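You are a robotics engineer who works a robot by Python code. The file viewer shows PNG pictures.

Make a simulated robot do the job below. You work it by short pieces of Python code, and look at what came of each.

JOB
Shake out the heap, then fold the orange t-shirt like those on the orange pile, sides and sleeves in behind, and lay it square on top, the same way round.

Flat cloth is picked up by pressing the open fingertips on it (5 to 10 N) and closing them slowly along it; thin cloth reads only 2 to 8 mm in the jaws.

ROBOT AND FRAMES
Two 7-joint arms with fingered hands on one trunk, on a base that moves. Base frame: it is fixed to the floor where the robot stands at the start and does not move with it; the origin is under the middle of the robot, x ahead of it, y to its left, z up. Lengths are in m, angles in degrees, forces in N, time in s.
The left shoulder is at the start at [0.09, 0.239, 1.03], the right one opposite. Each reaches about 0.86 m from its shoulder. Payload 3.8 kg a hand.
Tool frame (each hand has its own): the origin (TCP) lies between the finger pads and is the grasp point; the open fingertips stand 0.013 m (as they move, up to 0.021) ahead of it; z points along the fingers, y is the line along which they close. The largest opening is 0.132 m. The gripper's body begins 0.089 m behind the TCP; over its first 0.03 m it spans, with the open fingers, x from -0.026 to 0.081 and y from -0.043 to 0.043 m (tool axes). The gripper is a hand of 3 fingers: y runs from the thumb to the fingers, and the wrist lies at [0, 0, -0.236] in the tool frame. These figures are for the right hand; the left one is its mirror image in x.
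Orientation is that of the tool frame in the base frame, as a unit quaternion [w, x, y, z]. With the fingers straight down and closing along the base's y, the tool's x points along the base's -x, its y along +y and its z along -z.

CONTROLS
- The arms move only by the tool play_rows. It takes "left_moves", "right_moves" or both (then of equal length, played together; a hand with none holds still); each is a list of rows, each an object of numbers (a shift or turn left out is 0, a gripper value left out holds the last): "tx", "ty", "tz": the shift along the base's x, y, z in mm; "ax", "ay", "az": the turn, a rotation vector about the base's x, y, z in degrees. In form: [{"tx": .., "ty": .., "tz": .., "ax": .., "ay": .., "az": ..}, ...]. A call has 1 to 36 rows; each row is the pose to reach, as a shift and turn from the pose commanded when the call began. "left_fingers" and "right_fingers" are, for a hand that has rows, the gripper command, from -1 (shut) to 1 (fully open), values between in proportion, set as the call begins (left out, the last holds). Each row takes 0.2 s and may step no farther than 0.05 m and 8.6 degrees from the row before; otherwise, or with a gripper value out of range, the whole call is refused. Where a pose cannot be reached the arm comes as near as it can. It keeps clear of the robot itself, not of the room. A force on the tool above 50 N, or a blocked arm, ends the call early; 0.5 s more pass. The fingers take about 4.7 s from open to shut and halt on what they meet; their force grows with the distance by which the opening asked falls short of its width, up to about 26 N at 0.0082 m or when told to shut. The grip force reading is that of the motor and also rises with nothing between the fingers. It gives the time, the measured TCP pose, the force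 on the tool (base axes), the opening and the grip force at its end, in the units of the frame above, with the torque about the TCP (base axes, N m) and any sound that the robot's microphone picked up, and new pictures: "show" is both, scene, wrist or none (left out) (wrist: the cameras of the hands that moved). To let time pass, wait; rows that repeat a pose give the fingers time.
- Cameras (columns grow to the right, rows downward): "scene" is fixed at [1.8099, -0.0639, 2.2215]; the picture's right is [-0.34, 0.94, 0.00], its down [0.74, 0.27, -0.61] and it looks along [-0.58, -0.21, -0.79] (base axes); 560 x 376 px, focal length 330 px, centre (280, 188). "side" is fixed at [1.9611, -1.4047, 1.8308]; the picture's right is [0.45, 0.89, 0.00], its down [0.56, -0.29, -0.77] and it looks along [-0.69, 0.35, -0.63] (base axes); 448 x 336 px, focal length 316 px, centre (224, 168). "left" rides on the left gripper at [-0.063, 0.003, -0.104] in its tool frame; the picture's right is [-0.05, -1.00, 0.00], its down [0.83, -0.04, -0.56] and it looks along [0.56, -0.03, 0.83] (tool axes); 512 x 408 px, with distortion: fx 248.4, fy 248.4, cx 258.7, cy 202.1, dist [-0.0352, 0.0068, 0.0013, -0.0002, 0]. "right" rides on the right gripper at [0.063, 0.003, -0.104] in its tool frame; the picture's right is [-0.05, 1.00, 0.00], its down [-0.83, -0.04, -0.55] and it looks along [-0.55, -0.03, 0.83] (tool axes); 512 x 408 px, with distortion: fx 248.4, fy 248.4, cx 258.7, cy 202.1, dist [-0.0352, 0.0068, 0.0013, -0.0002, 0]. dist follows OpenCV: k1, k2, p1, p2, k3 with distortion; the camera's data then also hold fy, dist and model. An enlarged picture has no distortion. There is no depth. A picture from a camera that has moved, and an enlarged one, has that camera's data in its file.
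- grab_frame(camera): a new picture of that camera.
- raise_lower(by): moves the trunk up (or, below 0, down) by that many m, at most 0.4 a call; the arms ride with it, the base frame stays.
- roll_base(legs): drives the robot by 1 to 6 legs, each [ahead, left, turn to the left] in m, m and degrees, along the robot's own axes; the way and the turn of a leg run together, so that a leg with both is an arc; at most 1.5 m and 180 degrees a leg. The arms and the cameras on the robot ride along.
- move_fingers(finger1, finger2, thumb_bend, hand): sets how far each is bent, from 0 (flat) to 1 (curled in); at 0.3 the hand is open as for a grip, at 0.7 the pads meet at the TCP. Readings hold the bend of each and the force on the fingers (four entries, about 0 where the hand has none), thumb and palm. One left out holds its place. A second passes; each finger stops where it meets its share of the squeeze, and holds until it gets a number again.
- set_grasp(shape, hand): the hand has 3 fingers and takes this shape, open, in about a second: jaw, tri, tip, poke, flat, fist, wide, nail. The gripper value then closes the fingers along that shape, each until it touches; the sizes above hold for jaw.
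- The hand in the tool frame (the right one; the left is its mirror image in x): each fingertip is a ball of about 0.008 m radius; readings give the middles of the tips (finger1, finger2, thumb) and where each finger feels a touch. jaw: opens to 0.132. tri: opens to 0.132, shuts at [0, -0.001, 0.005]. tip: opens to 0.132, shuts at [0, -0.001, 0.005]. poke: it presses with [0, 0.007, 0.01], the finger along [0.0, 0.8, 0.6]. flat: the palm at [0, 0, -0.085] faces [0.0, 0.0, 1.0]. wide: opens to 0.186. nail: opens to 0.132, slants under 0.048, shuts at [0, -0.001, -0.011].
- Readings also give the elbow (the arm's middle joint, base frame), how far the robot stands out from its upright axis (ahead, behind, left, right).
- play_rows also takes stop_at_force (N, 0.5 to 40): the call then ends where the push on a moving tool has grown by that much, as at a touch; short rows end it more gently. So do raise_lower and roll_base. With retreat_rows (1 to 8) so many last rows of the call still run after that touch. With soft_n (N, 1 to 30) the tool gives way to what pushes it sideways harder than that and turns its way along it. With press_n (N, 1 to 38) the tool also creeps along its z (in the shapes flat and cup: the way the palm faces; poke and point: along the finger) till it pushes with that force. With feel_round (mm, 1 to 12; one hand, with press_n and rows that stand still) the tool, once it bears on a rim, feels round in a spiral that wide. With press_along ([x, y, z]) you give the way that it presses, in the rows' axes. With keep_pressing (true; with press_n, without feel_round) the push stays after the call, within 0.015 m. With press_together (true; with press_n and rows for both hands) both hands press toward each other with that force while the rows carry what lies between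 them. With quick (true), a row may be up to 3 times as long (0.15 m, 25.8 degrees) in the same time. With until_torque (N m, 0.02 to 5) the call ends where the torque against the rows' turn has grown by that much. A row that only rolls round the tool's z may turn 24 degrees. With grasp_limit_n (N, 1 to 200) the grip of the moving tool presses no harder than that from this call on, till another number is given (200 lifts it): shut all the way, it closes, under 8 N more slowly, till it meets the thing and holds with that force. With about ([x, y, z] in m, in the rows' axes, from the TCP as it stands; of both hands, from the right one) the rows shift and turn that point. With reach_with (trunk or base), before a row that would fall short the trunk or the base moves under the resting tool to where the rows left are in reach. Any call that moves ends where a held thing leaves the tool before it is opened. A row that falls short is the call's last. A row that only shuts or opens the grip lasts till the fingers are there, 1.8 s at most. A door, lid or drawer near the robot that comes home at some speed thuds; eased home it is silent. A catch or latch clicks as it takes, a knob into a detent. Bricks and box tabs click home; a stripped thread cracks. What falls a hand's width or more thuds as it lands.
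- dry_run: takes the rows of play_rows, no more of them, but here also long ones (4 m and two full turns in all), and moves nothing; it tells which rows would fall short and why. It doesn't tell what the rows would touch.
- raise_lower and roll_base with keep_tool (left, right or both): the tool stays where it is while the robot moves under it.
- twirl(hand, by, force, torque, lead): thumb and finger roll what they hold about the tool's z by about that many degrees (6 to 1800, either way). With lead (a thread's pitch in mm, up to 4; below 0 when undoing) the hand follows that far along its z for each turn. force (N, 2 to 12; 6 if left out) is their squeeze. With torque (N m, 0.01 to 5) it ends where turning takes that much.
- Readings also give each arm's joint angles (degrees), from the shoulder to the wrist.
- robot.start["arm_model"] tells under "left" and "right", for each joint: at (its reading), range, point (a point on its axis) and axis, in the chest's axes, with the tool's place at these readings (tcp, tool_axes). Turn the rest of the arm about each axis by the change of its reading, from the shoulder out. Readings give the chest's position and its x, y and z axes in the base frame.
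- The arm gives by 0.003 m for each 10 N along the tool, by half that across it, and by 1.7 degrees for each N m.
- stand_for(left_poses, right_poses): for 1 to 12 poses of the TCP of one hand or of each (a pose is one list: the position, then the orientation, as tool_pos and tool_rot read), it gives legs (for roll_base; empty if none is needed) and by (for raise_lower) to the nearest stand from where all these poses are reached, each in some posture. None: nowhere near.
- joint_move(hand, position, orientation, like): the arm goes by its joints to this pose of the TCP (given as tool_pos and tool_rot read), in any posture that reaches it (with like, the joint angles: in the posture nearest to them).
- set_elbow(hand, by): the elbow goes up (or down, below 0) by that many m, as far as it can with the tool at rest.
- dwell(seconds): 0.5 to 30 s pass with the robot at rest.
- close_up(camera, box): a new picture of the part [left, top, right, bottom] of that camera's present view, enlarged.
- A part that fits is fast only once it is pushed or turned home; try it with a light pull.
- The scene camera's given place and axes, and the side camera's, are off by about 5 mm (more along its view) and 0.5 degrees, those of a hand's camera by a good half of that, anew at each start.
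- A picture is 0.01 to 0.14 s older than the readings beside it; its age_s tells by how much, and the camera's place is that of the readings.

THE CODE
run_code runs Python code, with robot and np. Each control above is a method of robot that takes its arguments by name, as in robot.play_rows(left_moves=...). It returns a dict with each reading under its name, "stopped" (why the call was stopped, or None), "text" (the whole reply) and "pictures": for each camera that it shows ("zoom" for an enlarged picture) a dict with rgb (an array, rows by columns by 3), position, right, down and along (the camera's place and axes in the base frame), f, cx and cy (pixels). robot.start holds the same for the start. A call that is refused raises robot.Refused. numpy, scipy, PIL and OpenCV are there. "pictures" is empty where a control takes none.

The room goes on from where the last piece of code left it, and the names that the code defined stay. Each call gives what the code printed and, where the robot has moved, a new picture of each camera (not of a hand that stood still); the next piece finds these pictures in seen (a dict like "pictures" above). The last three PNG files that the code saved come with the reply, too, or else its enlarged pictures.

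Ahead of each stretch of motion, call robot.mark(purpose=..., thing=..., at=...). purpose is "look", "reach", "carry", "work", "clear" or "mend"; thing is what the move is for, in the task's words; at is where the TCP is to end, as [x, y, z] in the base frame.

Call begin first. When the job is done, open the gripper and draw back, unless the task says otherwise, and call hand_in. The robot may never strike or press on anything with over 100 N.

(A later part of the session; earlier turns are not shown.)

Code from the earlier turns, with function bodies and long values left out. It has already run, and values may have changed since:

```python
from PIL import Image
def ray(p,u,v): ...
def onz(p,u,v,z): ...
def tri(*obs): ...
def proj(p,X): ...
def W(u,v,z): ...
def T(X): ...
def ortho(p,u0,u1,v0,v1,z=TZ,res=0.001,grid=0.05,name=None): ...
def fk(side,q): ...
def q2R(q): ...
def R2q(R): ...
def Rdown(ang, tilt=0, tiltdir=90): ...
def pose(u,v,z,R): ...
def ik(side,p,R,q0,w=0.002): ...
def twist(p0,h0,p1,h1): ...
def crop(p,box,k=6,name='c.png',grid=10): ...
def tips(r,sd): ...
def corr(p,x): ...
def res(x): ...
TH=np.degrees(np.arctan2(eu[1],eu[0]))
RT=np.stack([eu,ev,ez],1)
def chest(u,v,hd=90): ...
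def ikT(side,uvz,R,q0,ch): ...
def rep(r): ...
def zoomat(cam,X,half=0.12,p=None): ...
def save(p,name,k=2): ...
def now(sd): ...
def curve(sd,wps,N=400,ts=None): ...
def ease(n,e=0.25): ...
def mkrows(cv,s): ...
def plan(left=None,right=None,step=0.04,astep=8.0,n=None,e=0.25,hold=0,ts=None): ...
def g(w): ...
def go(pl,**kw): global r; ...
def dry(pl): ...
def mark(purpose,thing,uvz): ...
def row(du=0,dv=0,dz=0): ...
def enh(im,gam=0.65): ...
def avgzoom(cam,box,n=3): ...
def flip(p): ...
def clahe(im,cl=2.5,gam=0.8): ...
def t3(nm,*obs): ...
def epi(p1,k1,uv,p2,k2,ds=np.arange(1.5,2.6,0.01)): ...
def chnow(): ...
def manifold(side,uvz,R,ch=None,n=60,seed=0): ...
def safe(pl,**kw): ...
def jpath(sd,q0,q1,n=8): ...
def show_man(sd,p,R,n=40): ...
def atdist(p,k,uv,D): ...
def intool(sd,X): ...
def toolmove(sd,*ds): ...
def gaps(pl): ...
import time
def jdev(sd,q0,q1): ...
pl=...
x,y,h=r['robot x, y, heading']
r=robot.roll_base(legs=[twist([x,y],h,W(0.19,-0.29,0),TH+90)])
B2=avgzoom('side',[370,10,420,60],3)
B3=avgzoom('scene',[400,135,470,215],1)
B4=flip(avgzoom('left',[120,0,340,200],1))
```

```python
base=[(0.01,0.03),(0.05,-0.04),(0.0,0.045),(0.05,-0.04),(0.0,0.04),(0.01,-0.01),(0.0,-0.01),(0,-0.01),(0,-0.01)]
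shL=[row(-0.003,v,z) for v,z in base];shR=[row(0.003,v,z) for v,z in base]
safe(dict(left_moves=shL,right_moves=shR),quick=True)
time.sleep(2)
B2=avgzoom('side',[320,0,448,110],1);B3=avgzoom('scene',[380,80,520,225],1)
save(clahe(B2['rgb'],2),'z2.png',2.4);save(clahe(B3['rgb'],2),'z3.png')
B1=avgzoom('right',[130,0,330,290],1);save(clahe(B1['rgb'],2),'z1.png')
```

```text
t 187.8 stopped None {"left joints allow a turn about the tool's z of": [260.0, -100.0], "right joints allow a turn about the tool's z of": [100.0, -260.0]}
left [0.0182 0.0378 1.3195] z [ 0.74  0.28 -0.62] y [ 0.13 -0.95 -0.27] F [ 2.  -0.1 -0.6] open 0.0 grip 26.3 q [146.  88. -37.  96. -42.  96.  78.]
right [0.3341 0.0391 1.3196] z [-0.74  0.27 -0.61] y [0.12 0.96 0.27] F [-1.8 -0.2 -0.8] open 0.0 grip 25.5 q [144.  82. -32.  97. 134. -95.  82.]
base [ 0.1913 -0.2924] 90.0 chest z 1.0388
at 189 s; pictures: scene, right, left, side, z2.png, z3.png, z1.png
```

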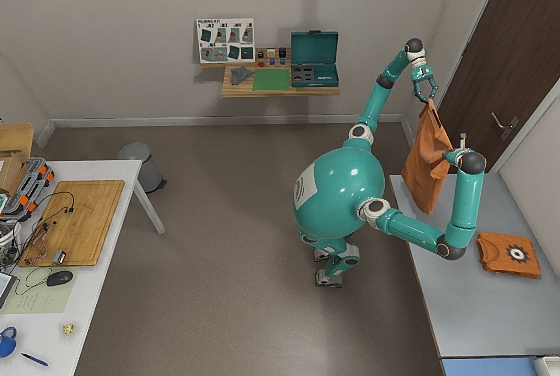

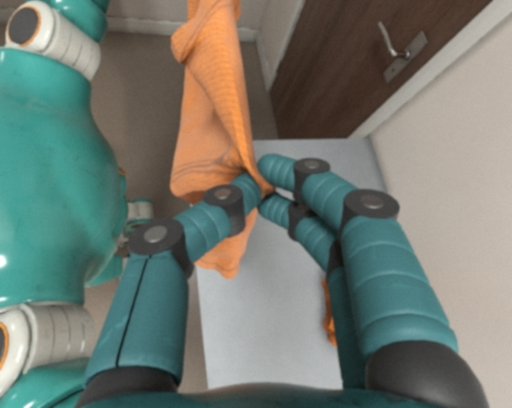

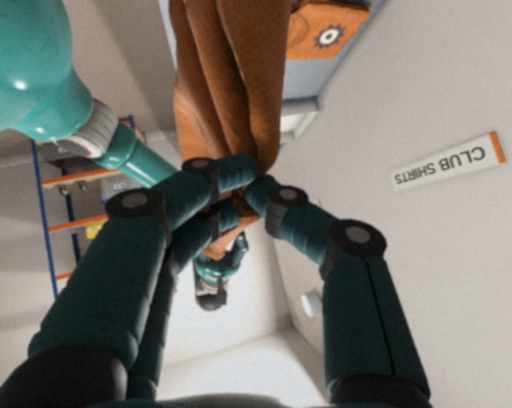

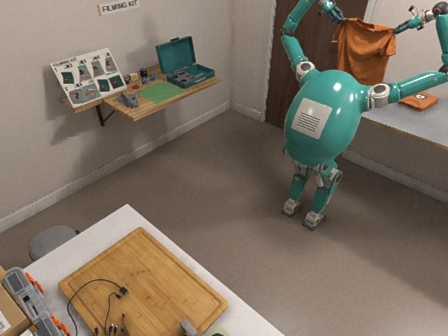

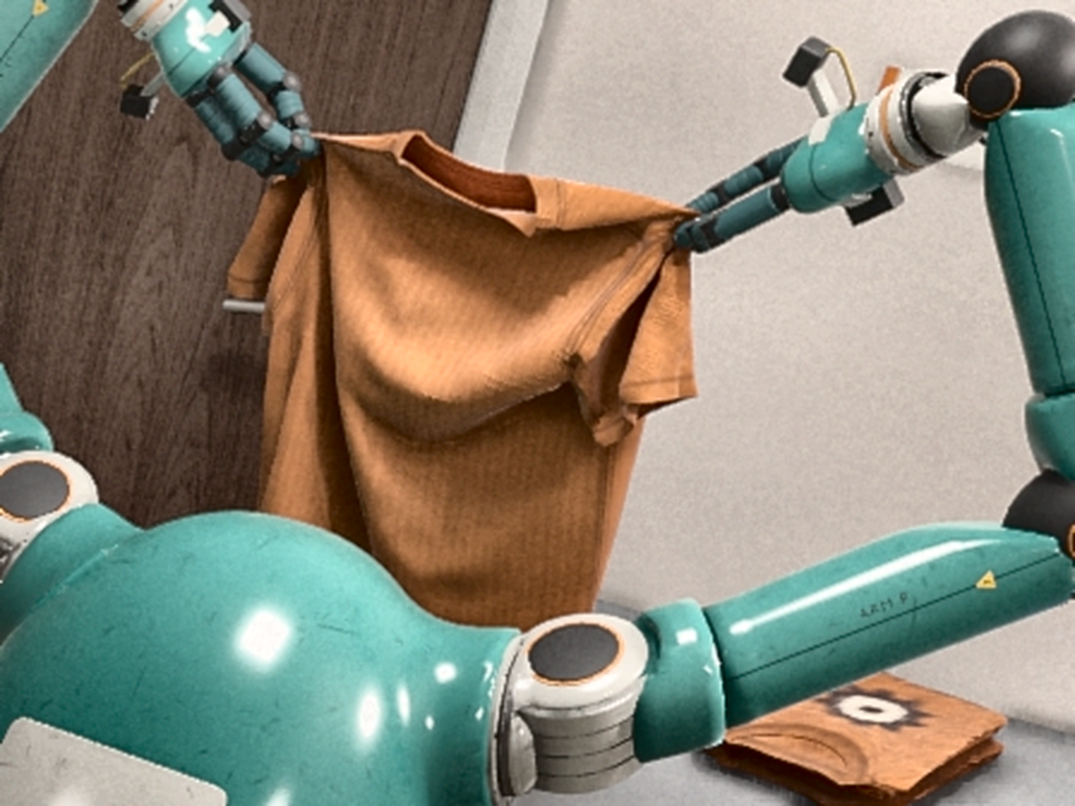

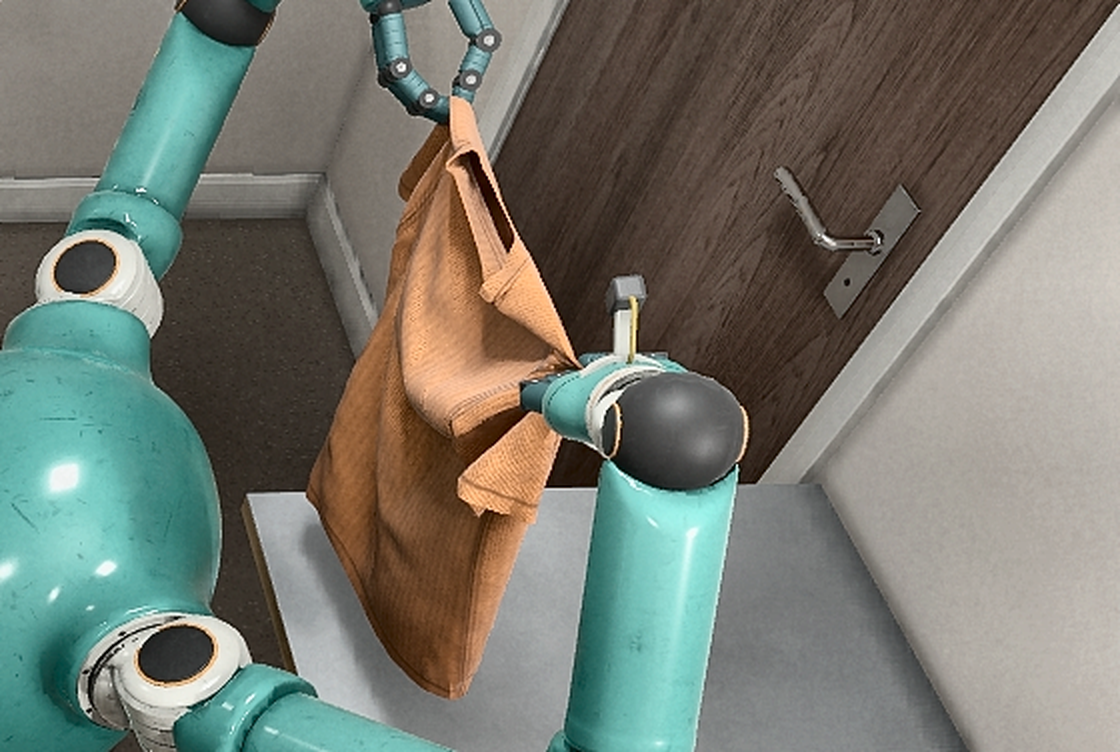

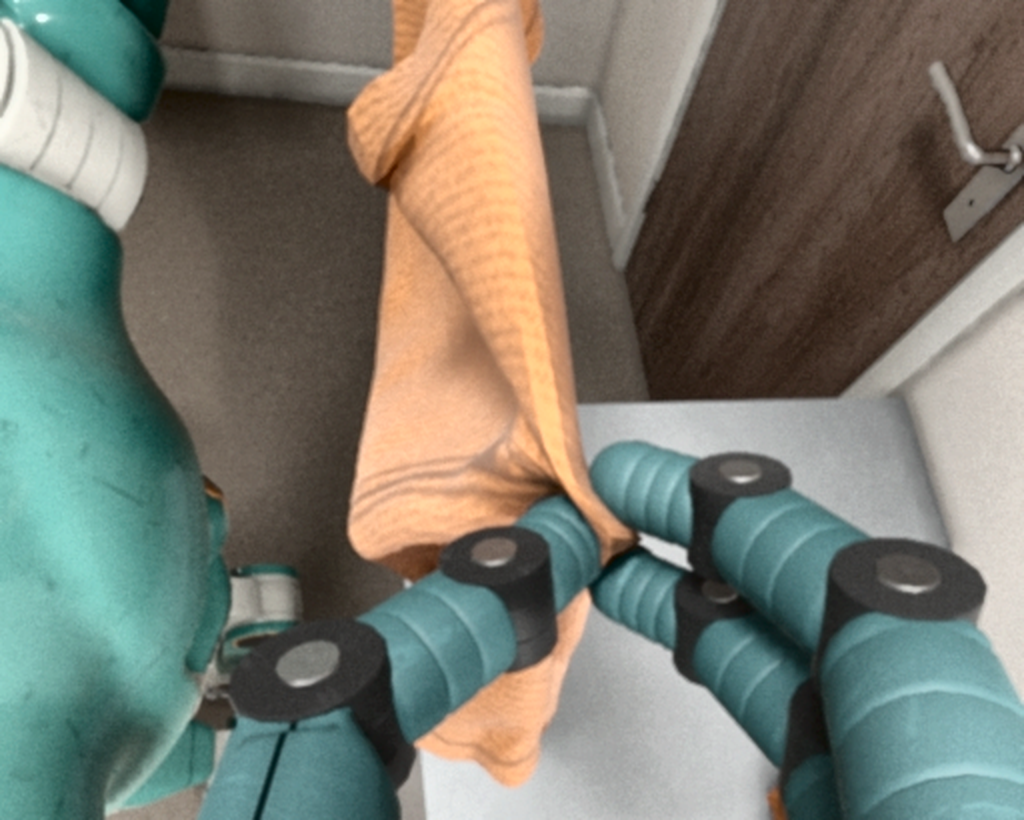

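```python
def onv(p,k,uv,v):
    o,d=ray(p,uv[0]/k,uv[1]/k);o=T(o);d=RT.T@d;return o+d*(v-o[1])/d[1]
for uv in [(307,497),(355,620),(400,668),(455,697)]:
    print(uv,[onv(B3,2,uv,v).round(3) for v in (0.02,0.05,0.08)])
WL=[((0.02,-0.03,1.30),Rdown(270,54,10)),((0.02,-0.035,1.20),Rdown(270,45,10))]
WR=[((0.334,-0.03,1.30),Rdown(90,54,170)),((0.334,-0.035,1.20),Rdown(90,45,170))]
pl=plan(left=WL,right=WR,ts=[0,1,2],step=0.03);dry(pl)
```

```text
(307, 497) [array([0.084, 0.02 , 0.892]), array([0.033, 0.05 , 0.83 ]), array([-0.019,  0.08 ,  0.768])]
(355, 620) [array([0.251, 0.02 , 0.912]), array([0.207, 0.05 , 0.85 ]), array([0.164, 0.08 , 0.789])]
(400, 668) [array([0.342, 0.02 , 0.966]), array([0.303, 0.05 , 0.907]), array([0.263, 0.08 , 0.848])]
(455, 697) [array([0.421, 0.02 , 1.039]), array([0.385, 0.05 , 0.984]), array([0.349, 0.08 , 0.928])]
rows 10 every row is in reach
left fingertips at the last pose, as now bent (base frame): [[0.513, 0.067, 1.188], [0.529, 0.072, 1.205], [0.516, 0.079, 1.198]]
right fingertips at the last pose, as now bent (base frame): [[0.797, 0.183, 1.205], [0.812, 0.19, 1.188], [0.808, 0.176, 1.196]]
at 189 s; pictures: scene, side
```

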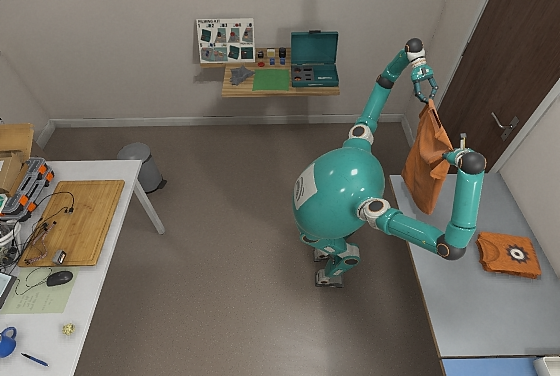

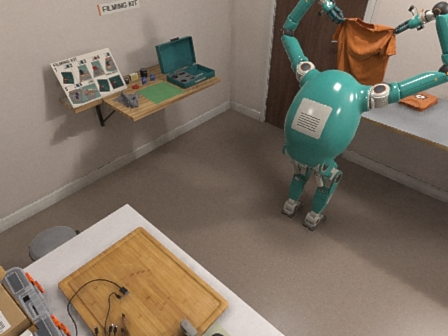

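```python
mark('carry','orange t-shirt: lay it flat, face down',(0.335,0.43,0.82))
WL=[((0.02,-0.06,1.305),Rdown(270,58,5)),((0.02,-0.07,1.27),Rdown(270,54,5))]
WR=[((0.333,-0.075,1.305),Rdown(90,58,175)),((0.333,-0.09,1.27),Rdown(90,54,175))]
pl=plan(left=WL,right=WR,ts=[0,2,3],step=0.022,hold=3);safe(pl)
time.sleep(1)
B3=avgzoom('scene',[365,100,485,235],1);save(clahe(B3['rgb'],2),'z3.png')
B1=avgzoom('right',[130,0,330,290],1);save(clahe(B1['rgb'],2),'z1.png')
```

```text
t 193.5 stopped None {"left joints allow a turn about the tool's z of": [300.0, -90.0], "right joints allow a turn about the tool's z of": [80.0, -300.0]}
left [ 0.0196 -0.07    1.2702] z [ 0.81  0.07 -0.59] y [ 0.04 -1.   -0.08] F [ 2.2 -0.4 -0.6] open 0.0 grip 26.7 q [136. 105. -30. 112. -18.  86.  82.]
right [ 0.3322 -0.0899  1.27  ] z [-0.81  0.07 -0.59] y [0.03 1.   0.07] F [-2.3 -0.1 -0.5] open 0.0 grip 26.1 q [135.  97. -21. 115. 158. -83.  92.]
base [ 0.1913 -0.2924] 90.0 chest z 1.0383
at 194 s; pictures: scene, right, left, side, z3.png, z1.png
```

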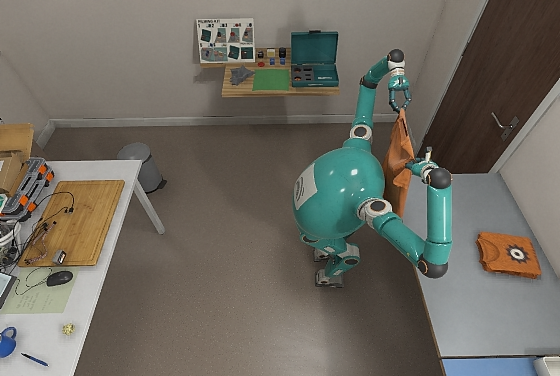

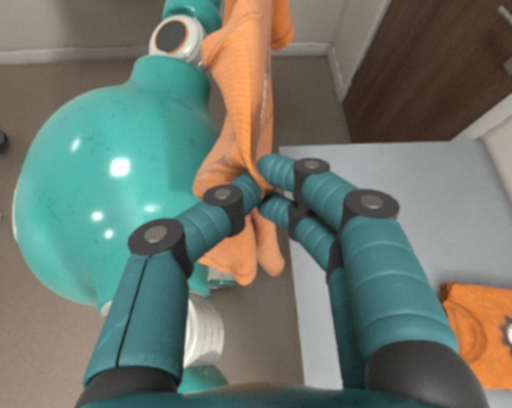

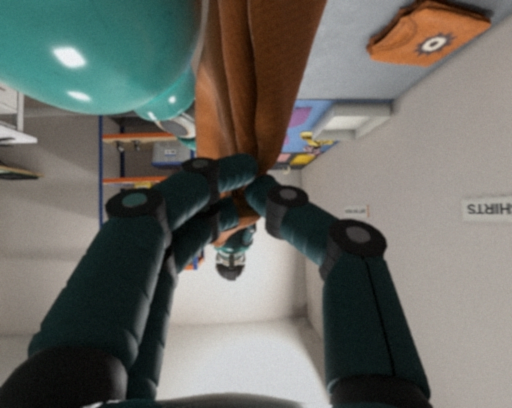

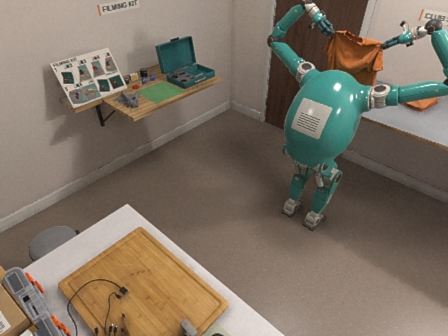

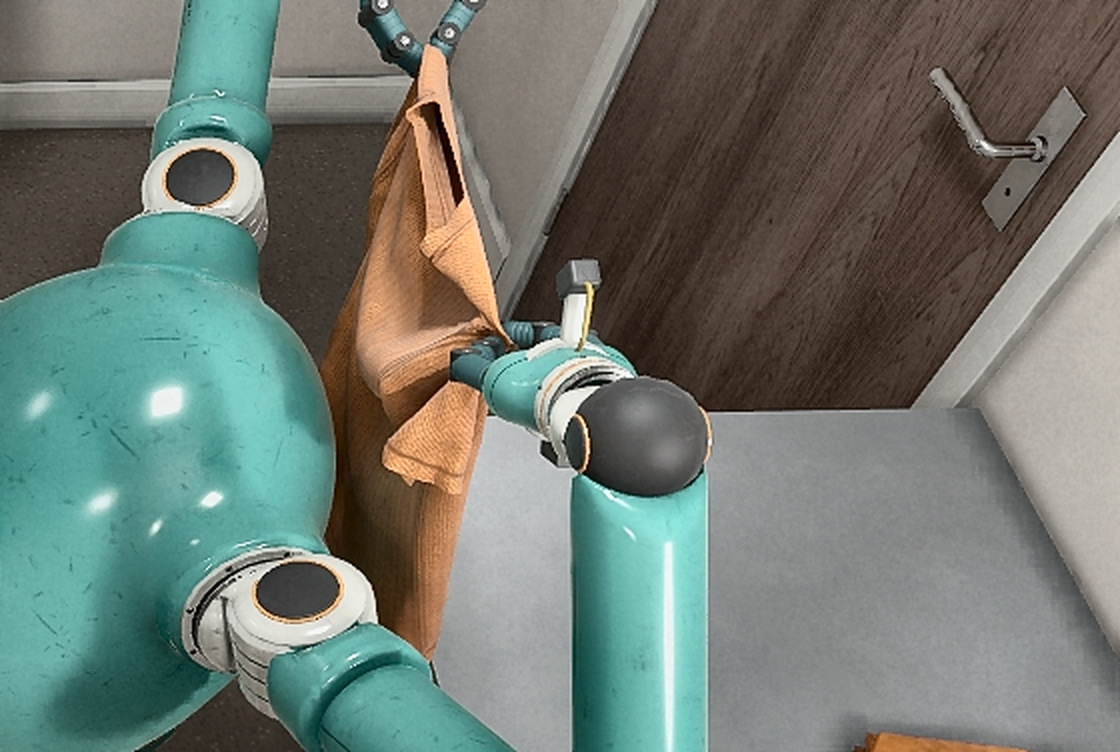

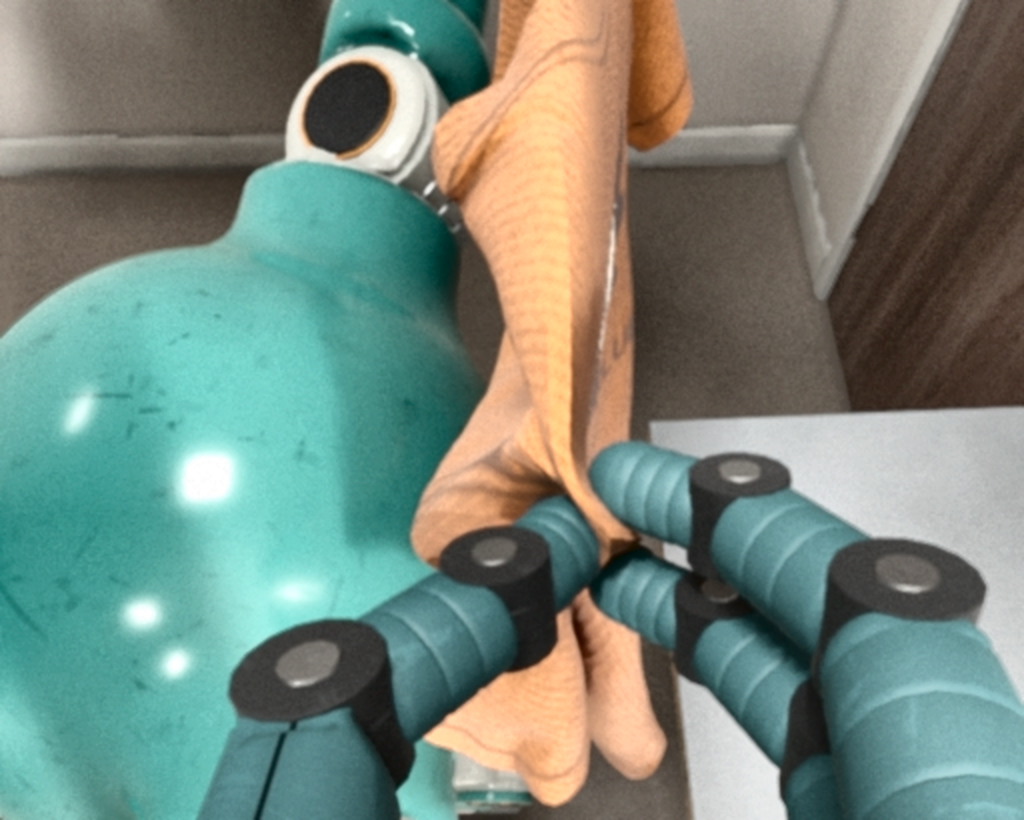

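```python
WL=[((0.022,-0.055,1.19),Rdown(270,46,5)),((0.026,0.01,1.11),Rdown(270,32,10)),((0.029,0.15,1.0),Rdown(270,16,25)),((0.030,0.28,0.905),Rdown(270,10,60)),((0.030,0.375,0.85),Rdown(270,10,80))]
WR=[((0.334,-0.065,1.19),Rdown(90,46,175)),((0.337,0.008,1.11),Rdown(90,32,170)),((0.339,0.15,1.0),Rdown(90,16,155)),((0.339,0.28,0.905),Rdown(90,10,120)),((0.338,0.375,0.85),Rdown(90,10,100))]
pl=plan(left=WL,right=WR,ts=[0,0.9,1.9,3.7,5.3,6.5],step=0.03)
print(gaps(pl));safe(pl)
B3=avgzoom('scene',[385,155,515,250],1);save(clahe(B3['rgb'],1.5),'z3.png')
Image.fromarray(clahe(ortho(B3,-0.08,0.48,-0.08,0.52,z=0.803,res=0.0007),1.5)).save('o1.png')
```

```text
[0.313 0.313 0.313 0.313 0.313 0.312 0.312 0.312 0.311 0.311 0.311 0.311
 0.311 0.311 0.31  0.31  0.31  0.31  0.31  0.309 0.309 0.309 0.309 0.309
 0.309 0.309 0.308 0.308 0.308 0.308 0.308]
t 200.7 stopped None {"left joints allow a turn about the tool's z of": [210.0, -120.0], "right joints allow a turn about the tool's z of": [130.0, -210.0]}
left [0.03   0.3746 0.8499] z [ 0.03  0.17 -0.98] y [ 0.   -0.99 -0.17] F [0.9 0.1 0.3] open 0.0 grip 26.4 q [114.  53. -70.  72. -94.  86.  45.]
right [0.3378 0.3749 0.85  ] z [-0.03  0.17 -0.98] y [0.   0.99 0.17] F [-0.9  0.   0.1] open 0.0 grip 25.4 q [112.  50. -65.  71.  82. -89.  46.]
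base [ 0.1913 -0.2924] 90.0 chest z 1.0389
at 201 s; pictures: scene, right, left, side, z3.png, o1.png
```

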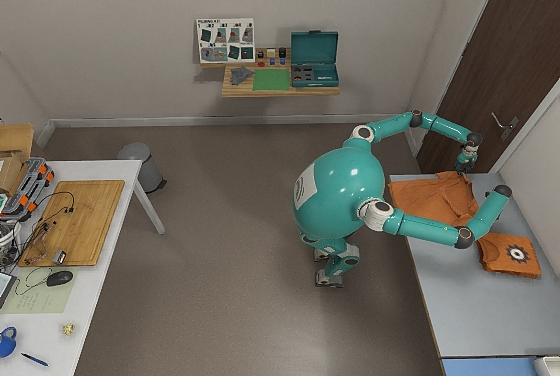

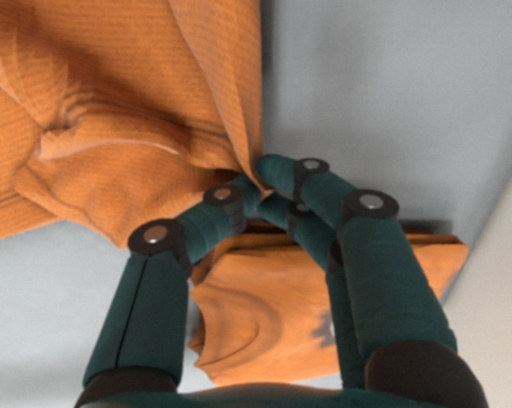

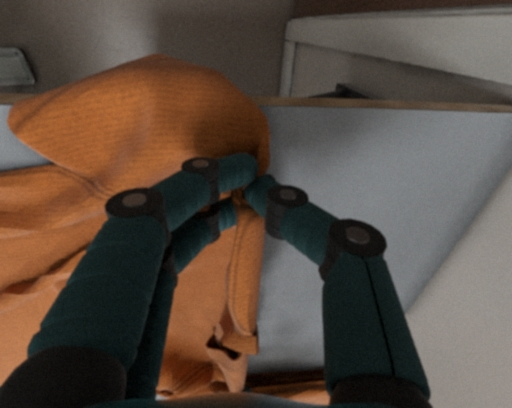

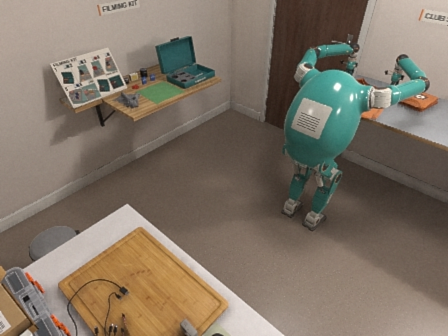

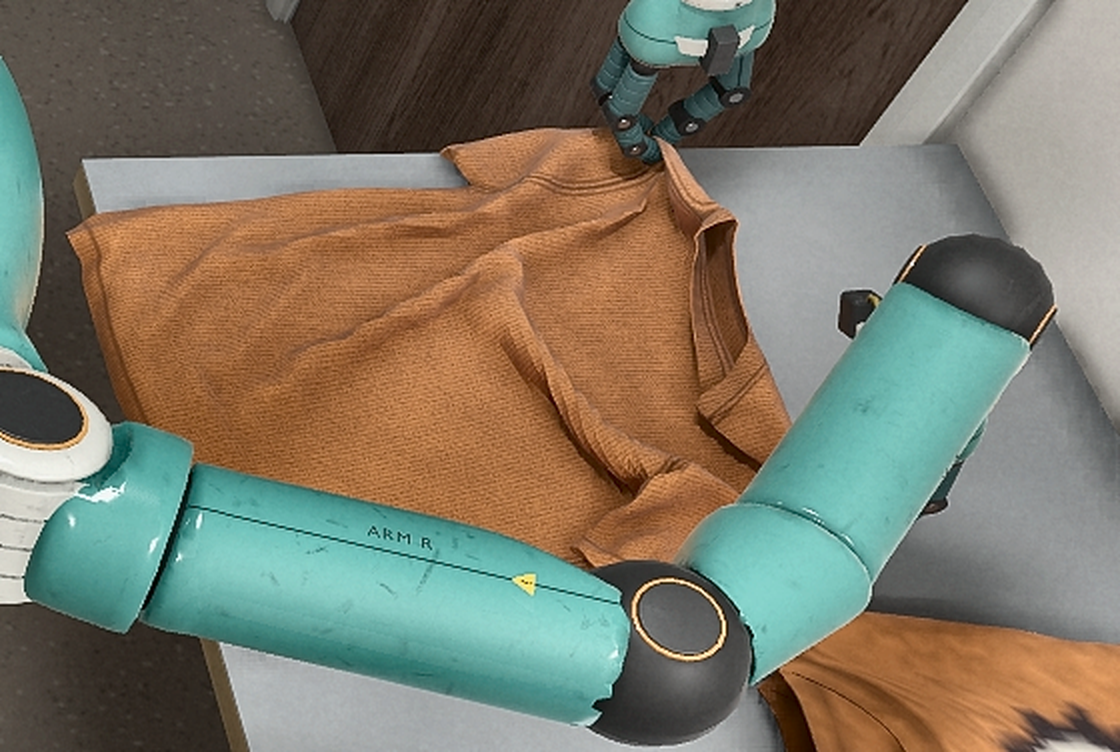

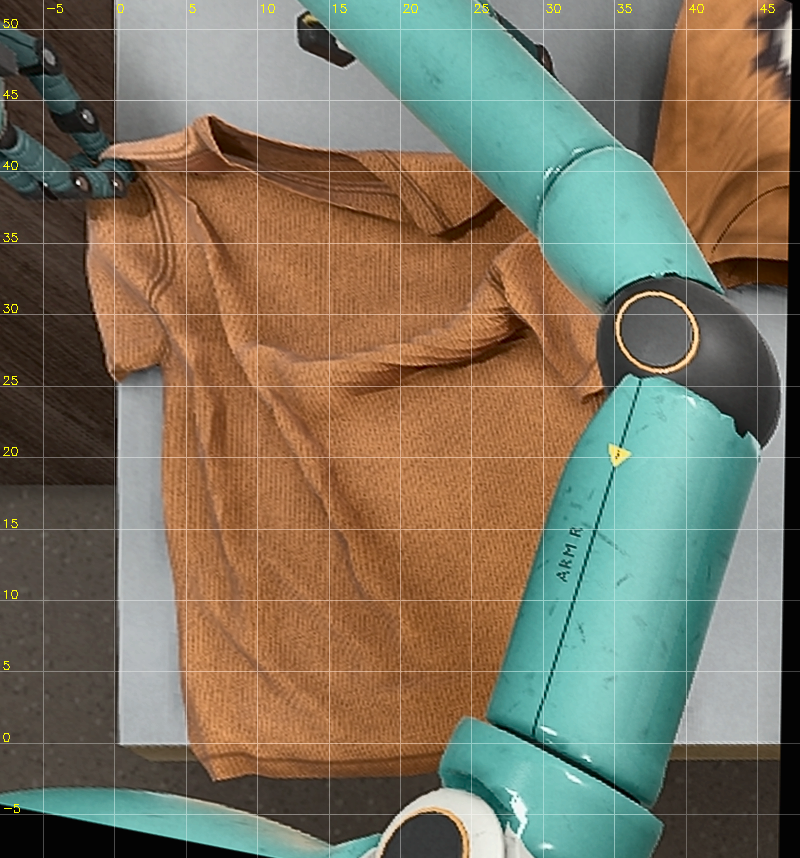

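```python
safe(plan(left=[((0.032,0.402,0.821),Rdown(270,6,80))],right=[((0.338,0.405,0.823),Rdown(90,6,100))],step=0.015))
mark('clear','orange t-shirt: let go of the shoulders',(0.34,0.41,0.93))
go(dict(left_moves=[{}]*2,right_moves=[{}]*2),left_fingers=g(0.03),right_fingers=g(0.03))
B4=avgzoom('left',[100,60,400,330],1);B1=avgzoom('right',[100,40,400,310],1)
save(clahe(B4['rgb'],2),'z1.png');save(clahe(B1['rgb'],2),'z2.png')
```

```text
t 202.4 stopped None {"left joints allow a turn about the tool's z of": [200.0, -130.0], "right joints allow a turn about the tool's z of": [140.0, -200.0]}
left [0.0322 0.4023 0.8213] z [ 0.02  0.1  -0.99] y [-0.   -0.99 -0.1 ] F [0.9 0.2 0.3] open 0.0 grip 25.6 q [114.  44. -72.  55. -93.  86.  36.]
right [0.3386 0.404  0.823 ] z [-0.02  0.1  -0.99] y [0.01 0.99 0.1 ] F [-1.  -0.5  0.5] open 0.0 grip 26.1 q [113.  41. -67.  52.  82. -89.  35.]
base [ 0.1913 -0.2924] 90.0 chest z 1.0389
t 203.9 stopped None {"left joints allow a turn about the tool's z of": [200.0, -130.0], "right joints allow a turn about the tool's z of": [140.0, -200.0]}
left [0.0315 0.402  0.8211] z [ 0.01  0.1  -0.99] y [ 0.   -0.99 -0.1 ] F [0.5 0.5 0.3] open 0.0299 grip 0.0 q [114.  44. -72.  55. -94.  86.  36.]
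right [0.339  0.4041 0.823 ] z [-0.02  0.1  -0.99] y [0.01 0.99 0.1 ] F [-0.4 -0.2  0.2] open 0.0313 grip 0.0 q [113.  41. -67.  53.  82. -89.  36.]
base [ 0.1913 -0.2924] 90.0 chest z 1.0389
at 205 s; pictures: scene, right, left, side, z1.png, z2.png
```

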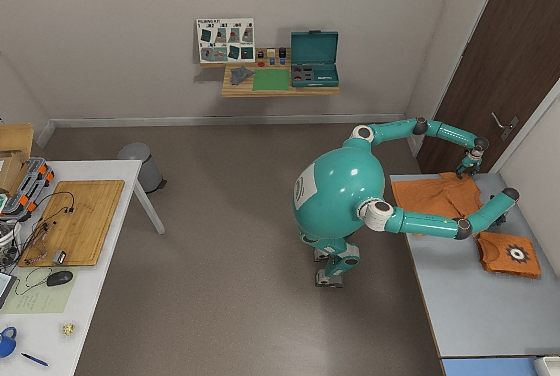

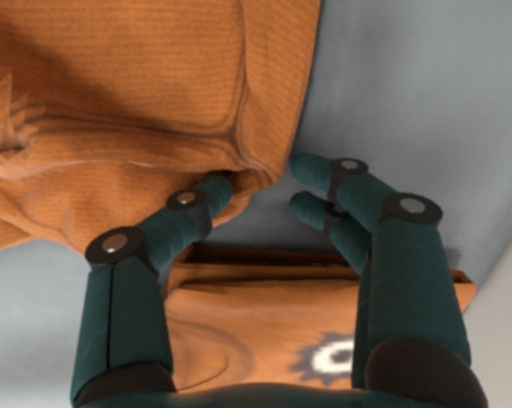

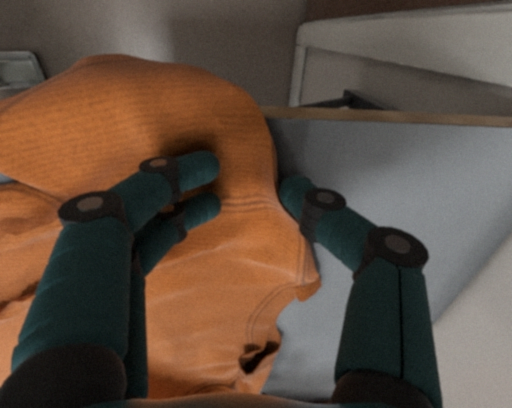

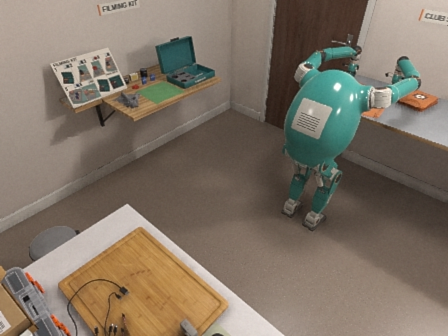

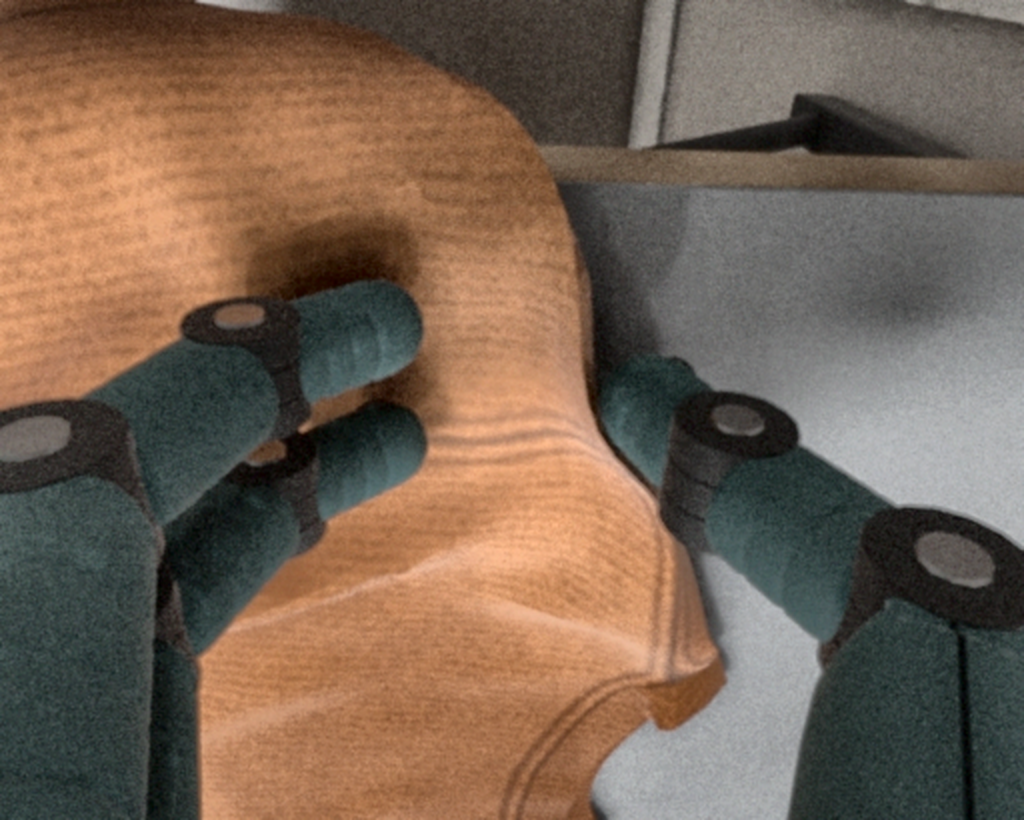

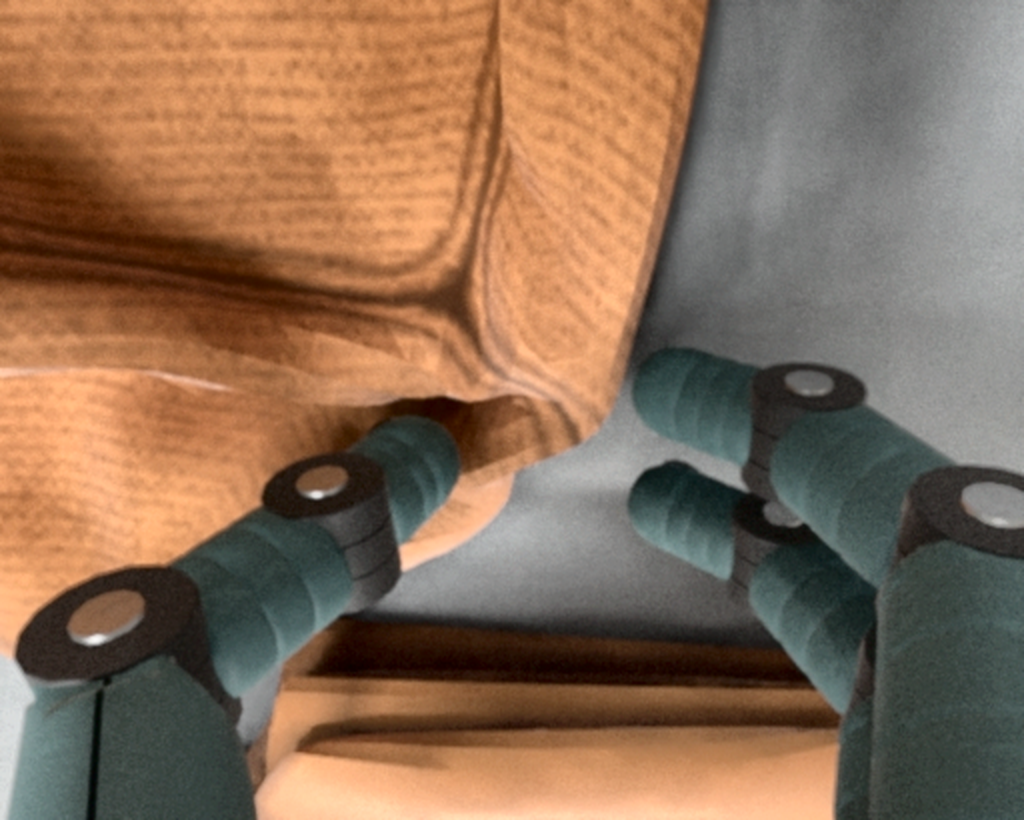

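```python
mark('reach','right side of the orange t-shirt (sleeve and hem)',(0.36,0.32,0.82))
pl=plan(left=[((0.034,0.40,0.88),None),((0.07,0.22,1.04),Rdown(265,2,0))],right=[((0.339,0.403,0.88),None),((0.37,0.31,1.0),Rdown(130,2,90))],ts=[0,1,3.5],step=0.04)
safe(pl,left_fingers=g(0.045),right_fingers=g(0.045))
def views(u0=-0.08,u1=0.46,v0=-0.07,v1=0.52,z=0.803,res=0.0008,cams=('scene','left','right'),name='o1.png'):
    global VW
    VW={}
    for cam in cams:
        VW[cam]=zoomat('scene',((u0+u1)/2,(v0+v1)/2,z),half=0.3) if cam=='scene' else robot.grab_frame(camera=cam)['pictures'][cam]
    Image.fromarray(np.hstack([clahe(ortho(VW[c_],u0,u1,v0,v1,z=z,res=res),1.5) for c_ in cams])).save(name)
views(res=0.001)
B3=avgzoom('scene',[385,155,515,250],1);save(clahe(B3['rgb'],1.5),'z3.png')
```

```text
t 207.8 stopped None {"left joints allow a turn about the tool's z of": [230.0, -120.0], "right joints allow a turn about the tool's z of": [170.0, -170.0]}
left [0.0698 0.22   1.0407] z [ 0.04 -0.   -1.  ] y [-0.08 -1.   -0.  ] F [0.4 0.6 0.2] open 0.0446 grip 0.0 q [139.  61. -75.  89. -65. 104.  58.]
right [0.3692 0.3102 1.0002] z [ 0.    0.03 -1.  ] y [-0.65  0.76  0.02] F [-0.4 -0.1  0. ] open 0.0457 grip 0.1 q [ 129.   58.  -70.   72.  100. -106.    5.]
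base [ 0.1913 -0.2924] 90.0 chest z 1.0379
at 208 s; pictures: scene, right, left, side, o1.png, z3.png
```

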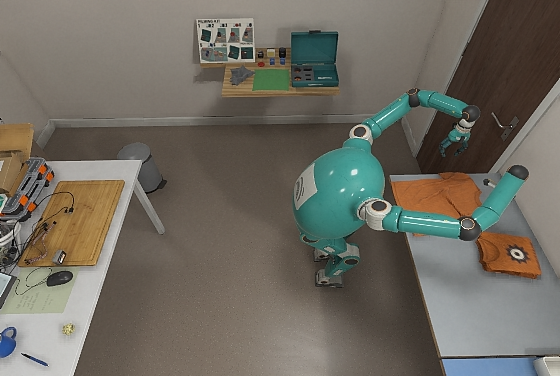

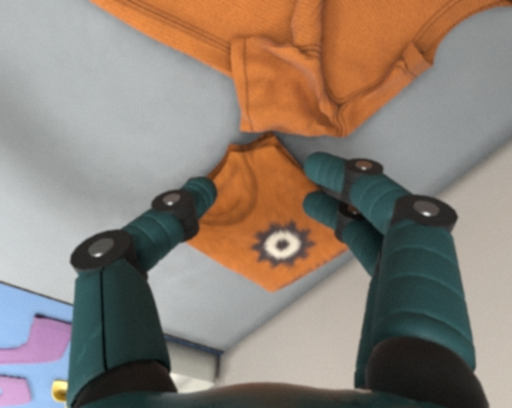

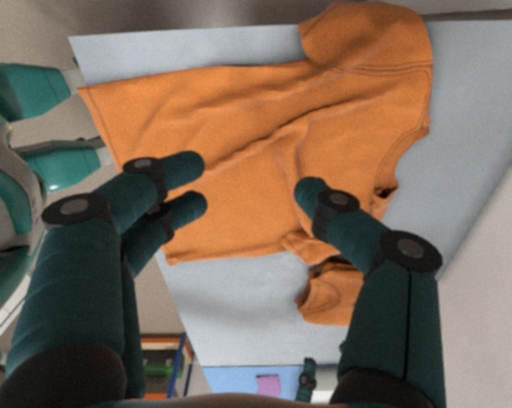

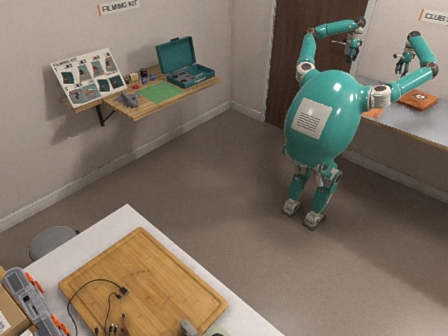

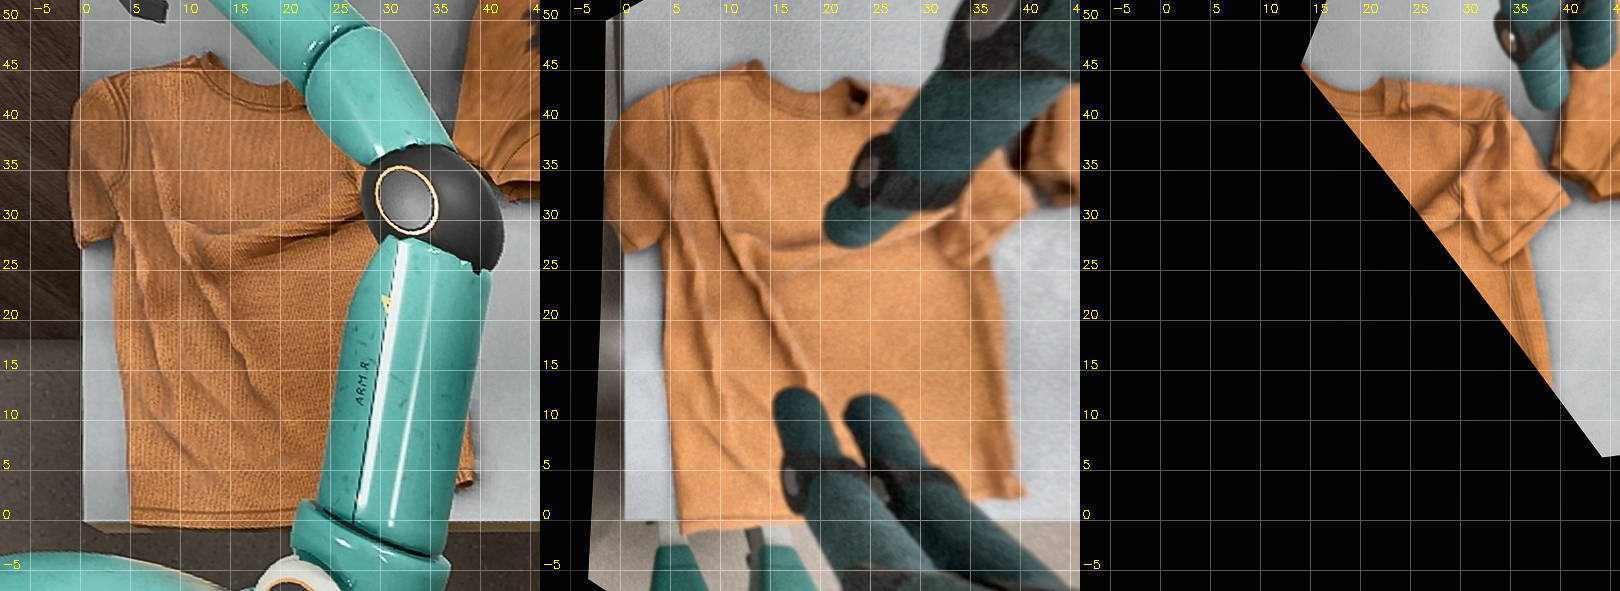

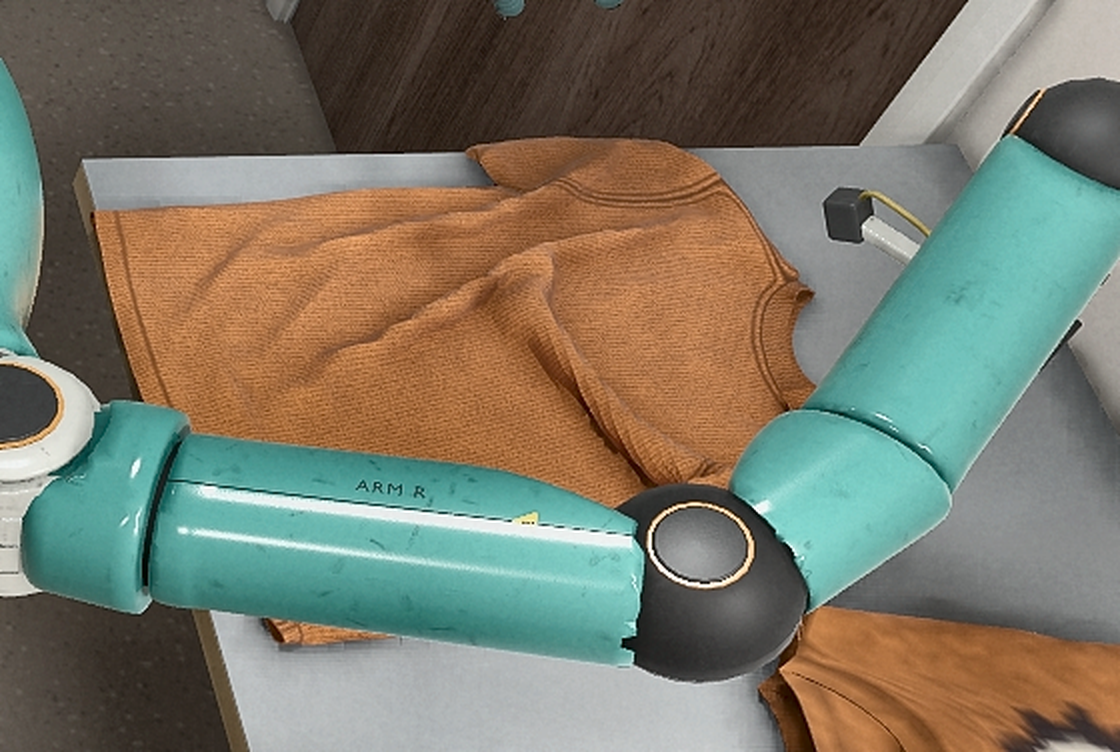

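```python
B1=avgzoom('right',[200,0,440,190],2);save(clahe(B1['rgb'],2),'z2.png')
B4=avgzoom('left',[140,190,400,330],2);save(clahe(B4['rgb'],2),'z1.png')
```

```text
at 208 s; pictures: z2.png, z1.png
```

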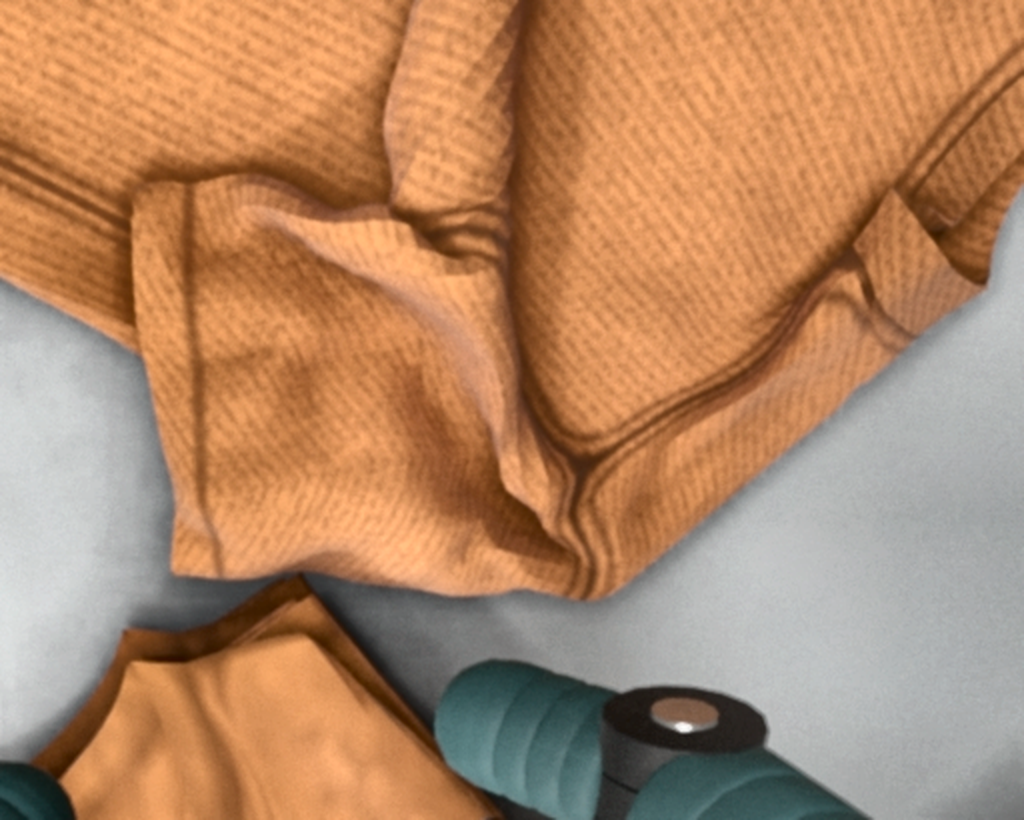

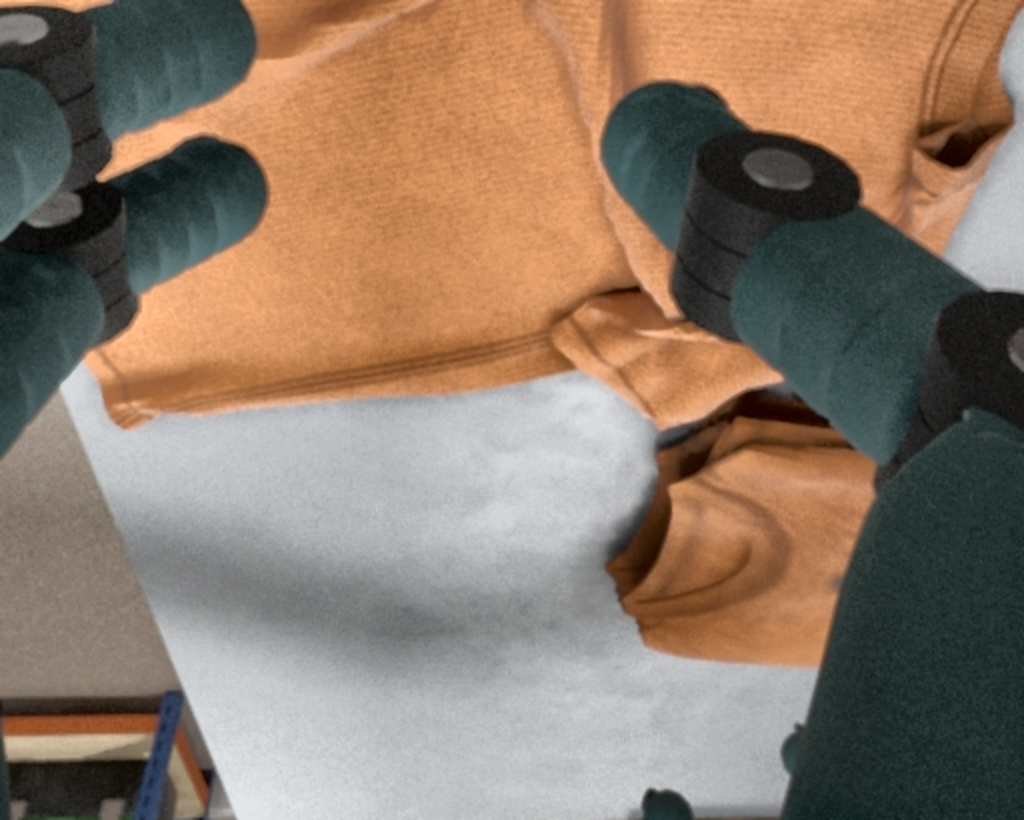

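```python
for nm,uv,z in [('seam mid',(745,380),0.808),('junction',(585,462),0.806),('tipB',(893,192),0.812),('edge mid',(790,450),0.802),('cuff top',(173,572),0.808),('cuff low',(133,192),0.812),('pile corner',(303,578),0.80),('armpit',(395,212),0.815)]:
    print(nm,T(onz(B1,uv[0]/2,uv[1]/2,z)))
t3('cuff top',(B1,2,(173,572)),(B4,2,(660,428)));t3('cuff low',(B1,2,(133,192)),(B4,2,(551,333)));t3('tipB',(B1,2,(893,192)),(B4,2,(913,150)))
t3('hemB',(B4,2,(122,428)),(B3,2,(275,643)))
```

```text
seam mid [0.2745 0.4104 0.808 ]
junction [0.3147 0.3928 0.806 ]
tipB [0.2274 0.4026 0.812 ]
edge mid [0.2771 0.4388 0.802 ]
cuff top [0.409  0.3184 0.808 ]
cuff low [0.3386 0.2575 0.812 ]
pile corner [0.3893 0.3522 0.8   ]
armpit [0.3039 0.3093 0.815 ]
cuff top [0.4086 0.3147 0.8099] [0.0033 0.0033]
cuff low [0.3392 0.2552 0.8071] [0.0022 0.0022]
tipB [0.2296 0.3986 0.8182] [0.0011 0.0011]
hemB [0.3975 0.0303 0.811 ] [0.0004 0.0004]
at 208 s; pictures: none, as the robot has not moved
```

```python
mark('reach','rolled right shoulder of the orange t-shirt',(0.272,0.412,0.813))
x,y,h=r['robot x, y, heading']
r=robot.roll_base(legs=[twist([x,y],h,W(0.19,-0.252,0),TH+90)]);rep(r)
RRg=Rdown(100,0)
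pl=plan(right=[((0.29,0.40,0.88),Rdown(106,3,90)),((0.272,0.411,0.822),RRg)],left=[((0.13,0.17,1.02),Rdown(240,2,0)),((0.17,0.11,1.0),Rdown(220,2,0))],ts=[0,2,3],step=0.035)
safe(pl,right_fingers=g(0.026))
B1=avgzoom('right',[150,60,370,270],1);save(clahe(B1['rgb'],2),'z2.png')
```

```text
t 209.2 stopped None {}
left [0.0701 0.2606 1.0409] z [ 0.04 -0.   -1.  ] y [-0.09 -1.   -0.  ] F [0.4 0.3 0.2] open 0.0446 grip 0.1 q [139.  61. -75.  88. -65. 104.  58.]
right [0.3694 0.3504 1.0004] z [ 0.    0.03 -1.  ] y [-0.65  0.76  0.02] F [-0.3 -0.2  0.5] open 0.0457 grip 0.1 q [ 129.   58.  -70.   72.  100. -106.    5.]
base [ 0.1904 -0.2499] 89.9 chest z 1.0379
t 211.6 stopped None {"left joints allow a turn about the tool's z of": [230.0, -140.0], "right joints allow a turn about the tool's z of": [140.0, -200.0]}
left [0.17   0.1102 1.0001] z [ 0.03  0.   -1.  ] y [-0.77 -0.64 -0.03] F [0.5 0.1 0.2] open 0.0446 grip 0.0 q [139.  52. -67. 115. -61.  95.  48.]
right [0.2719 0.412  0.821 ] z [-0.  0. -1.] y [-0.17  0.99  0.  ] F [-0.  -0.4  0.6] open 0.0259 grip 0.2 q [118.  34. -76.  50.  92. -90.  31.]
base [ 0.1904 -0.2497] 89.9 chest z 1.0384
at 212 s; pictures: scene, right, left, side, z2.png
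```

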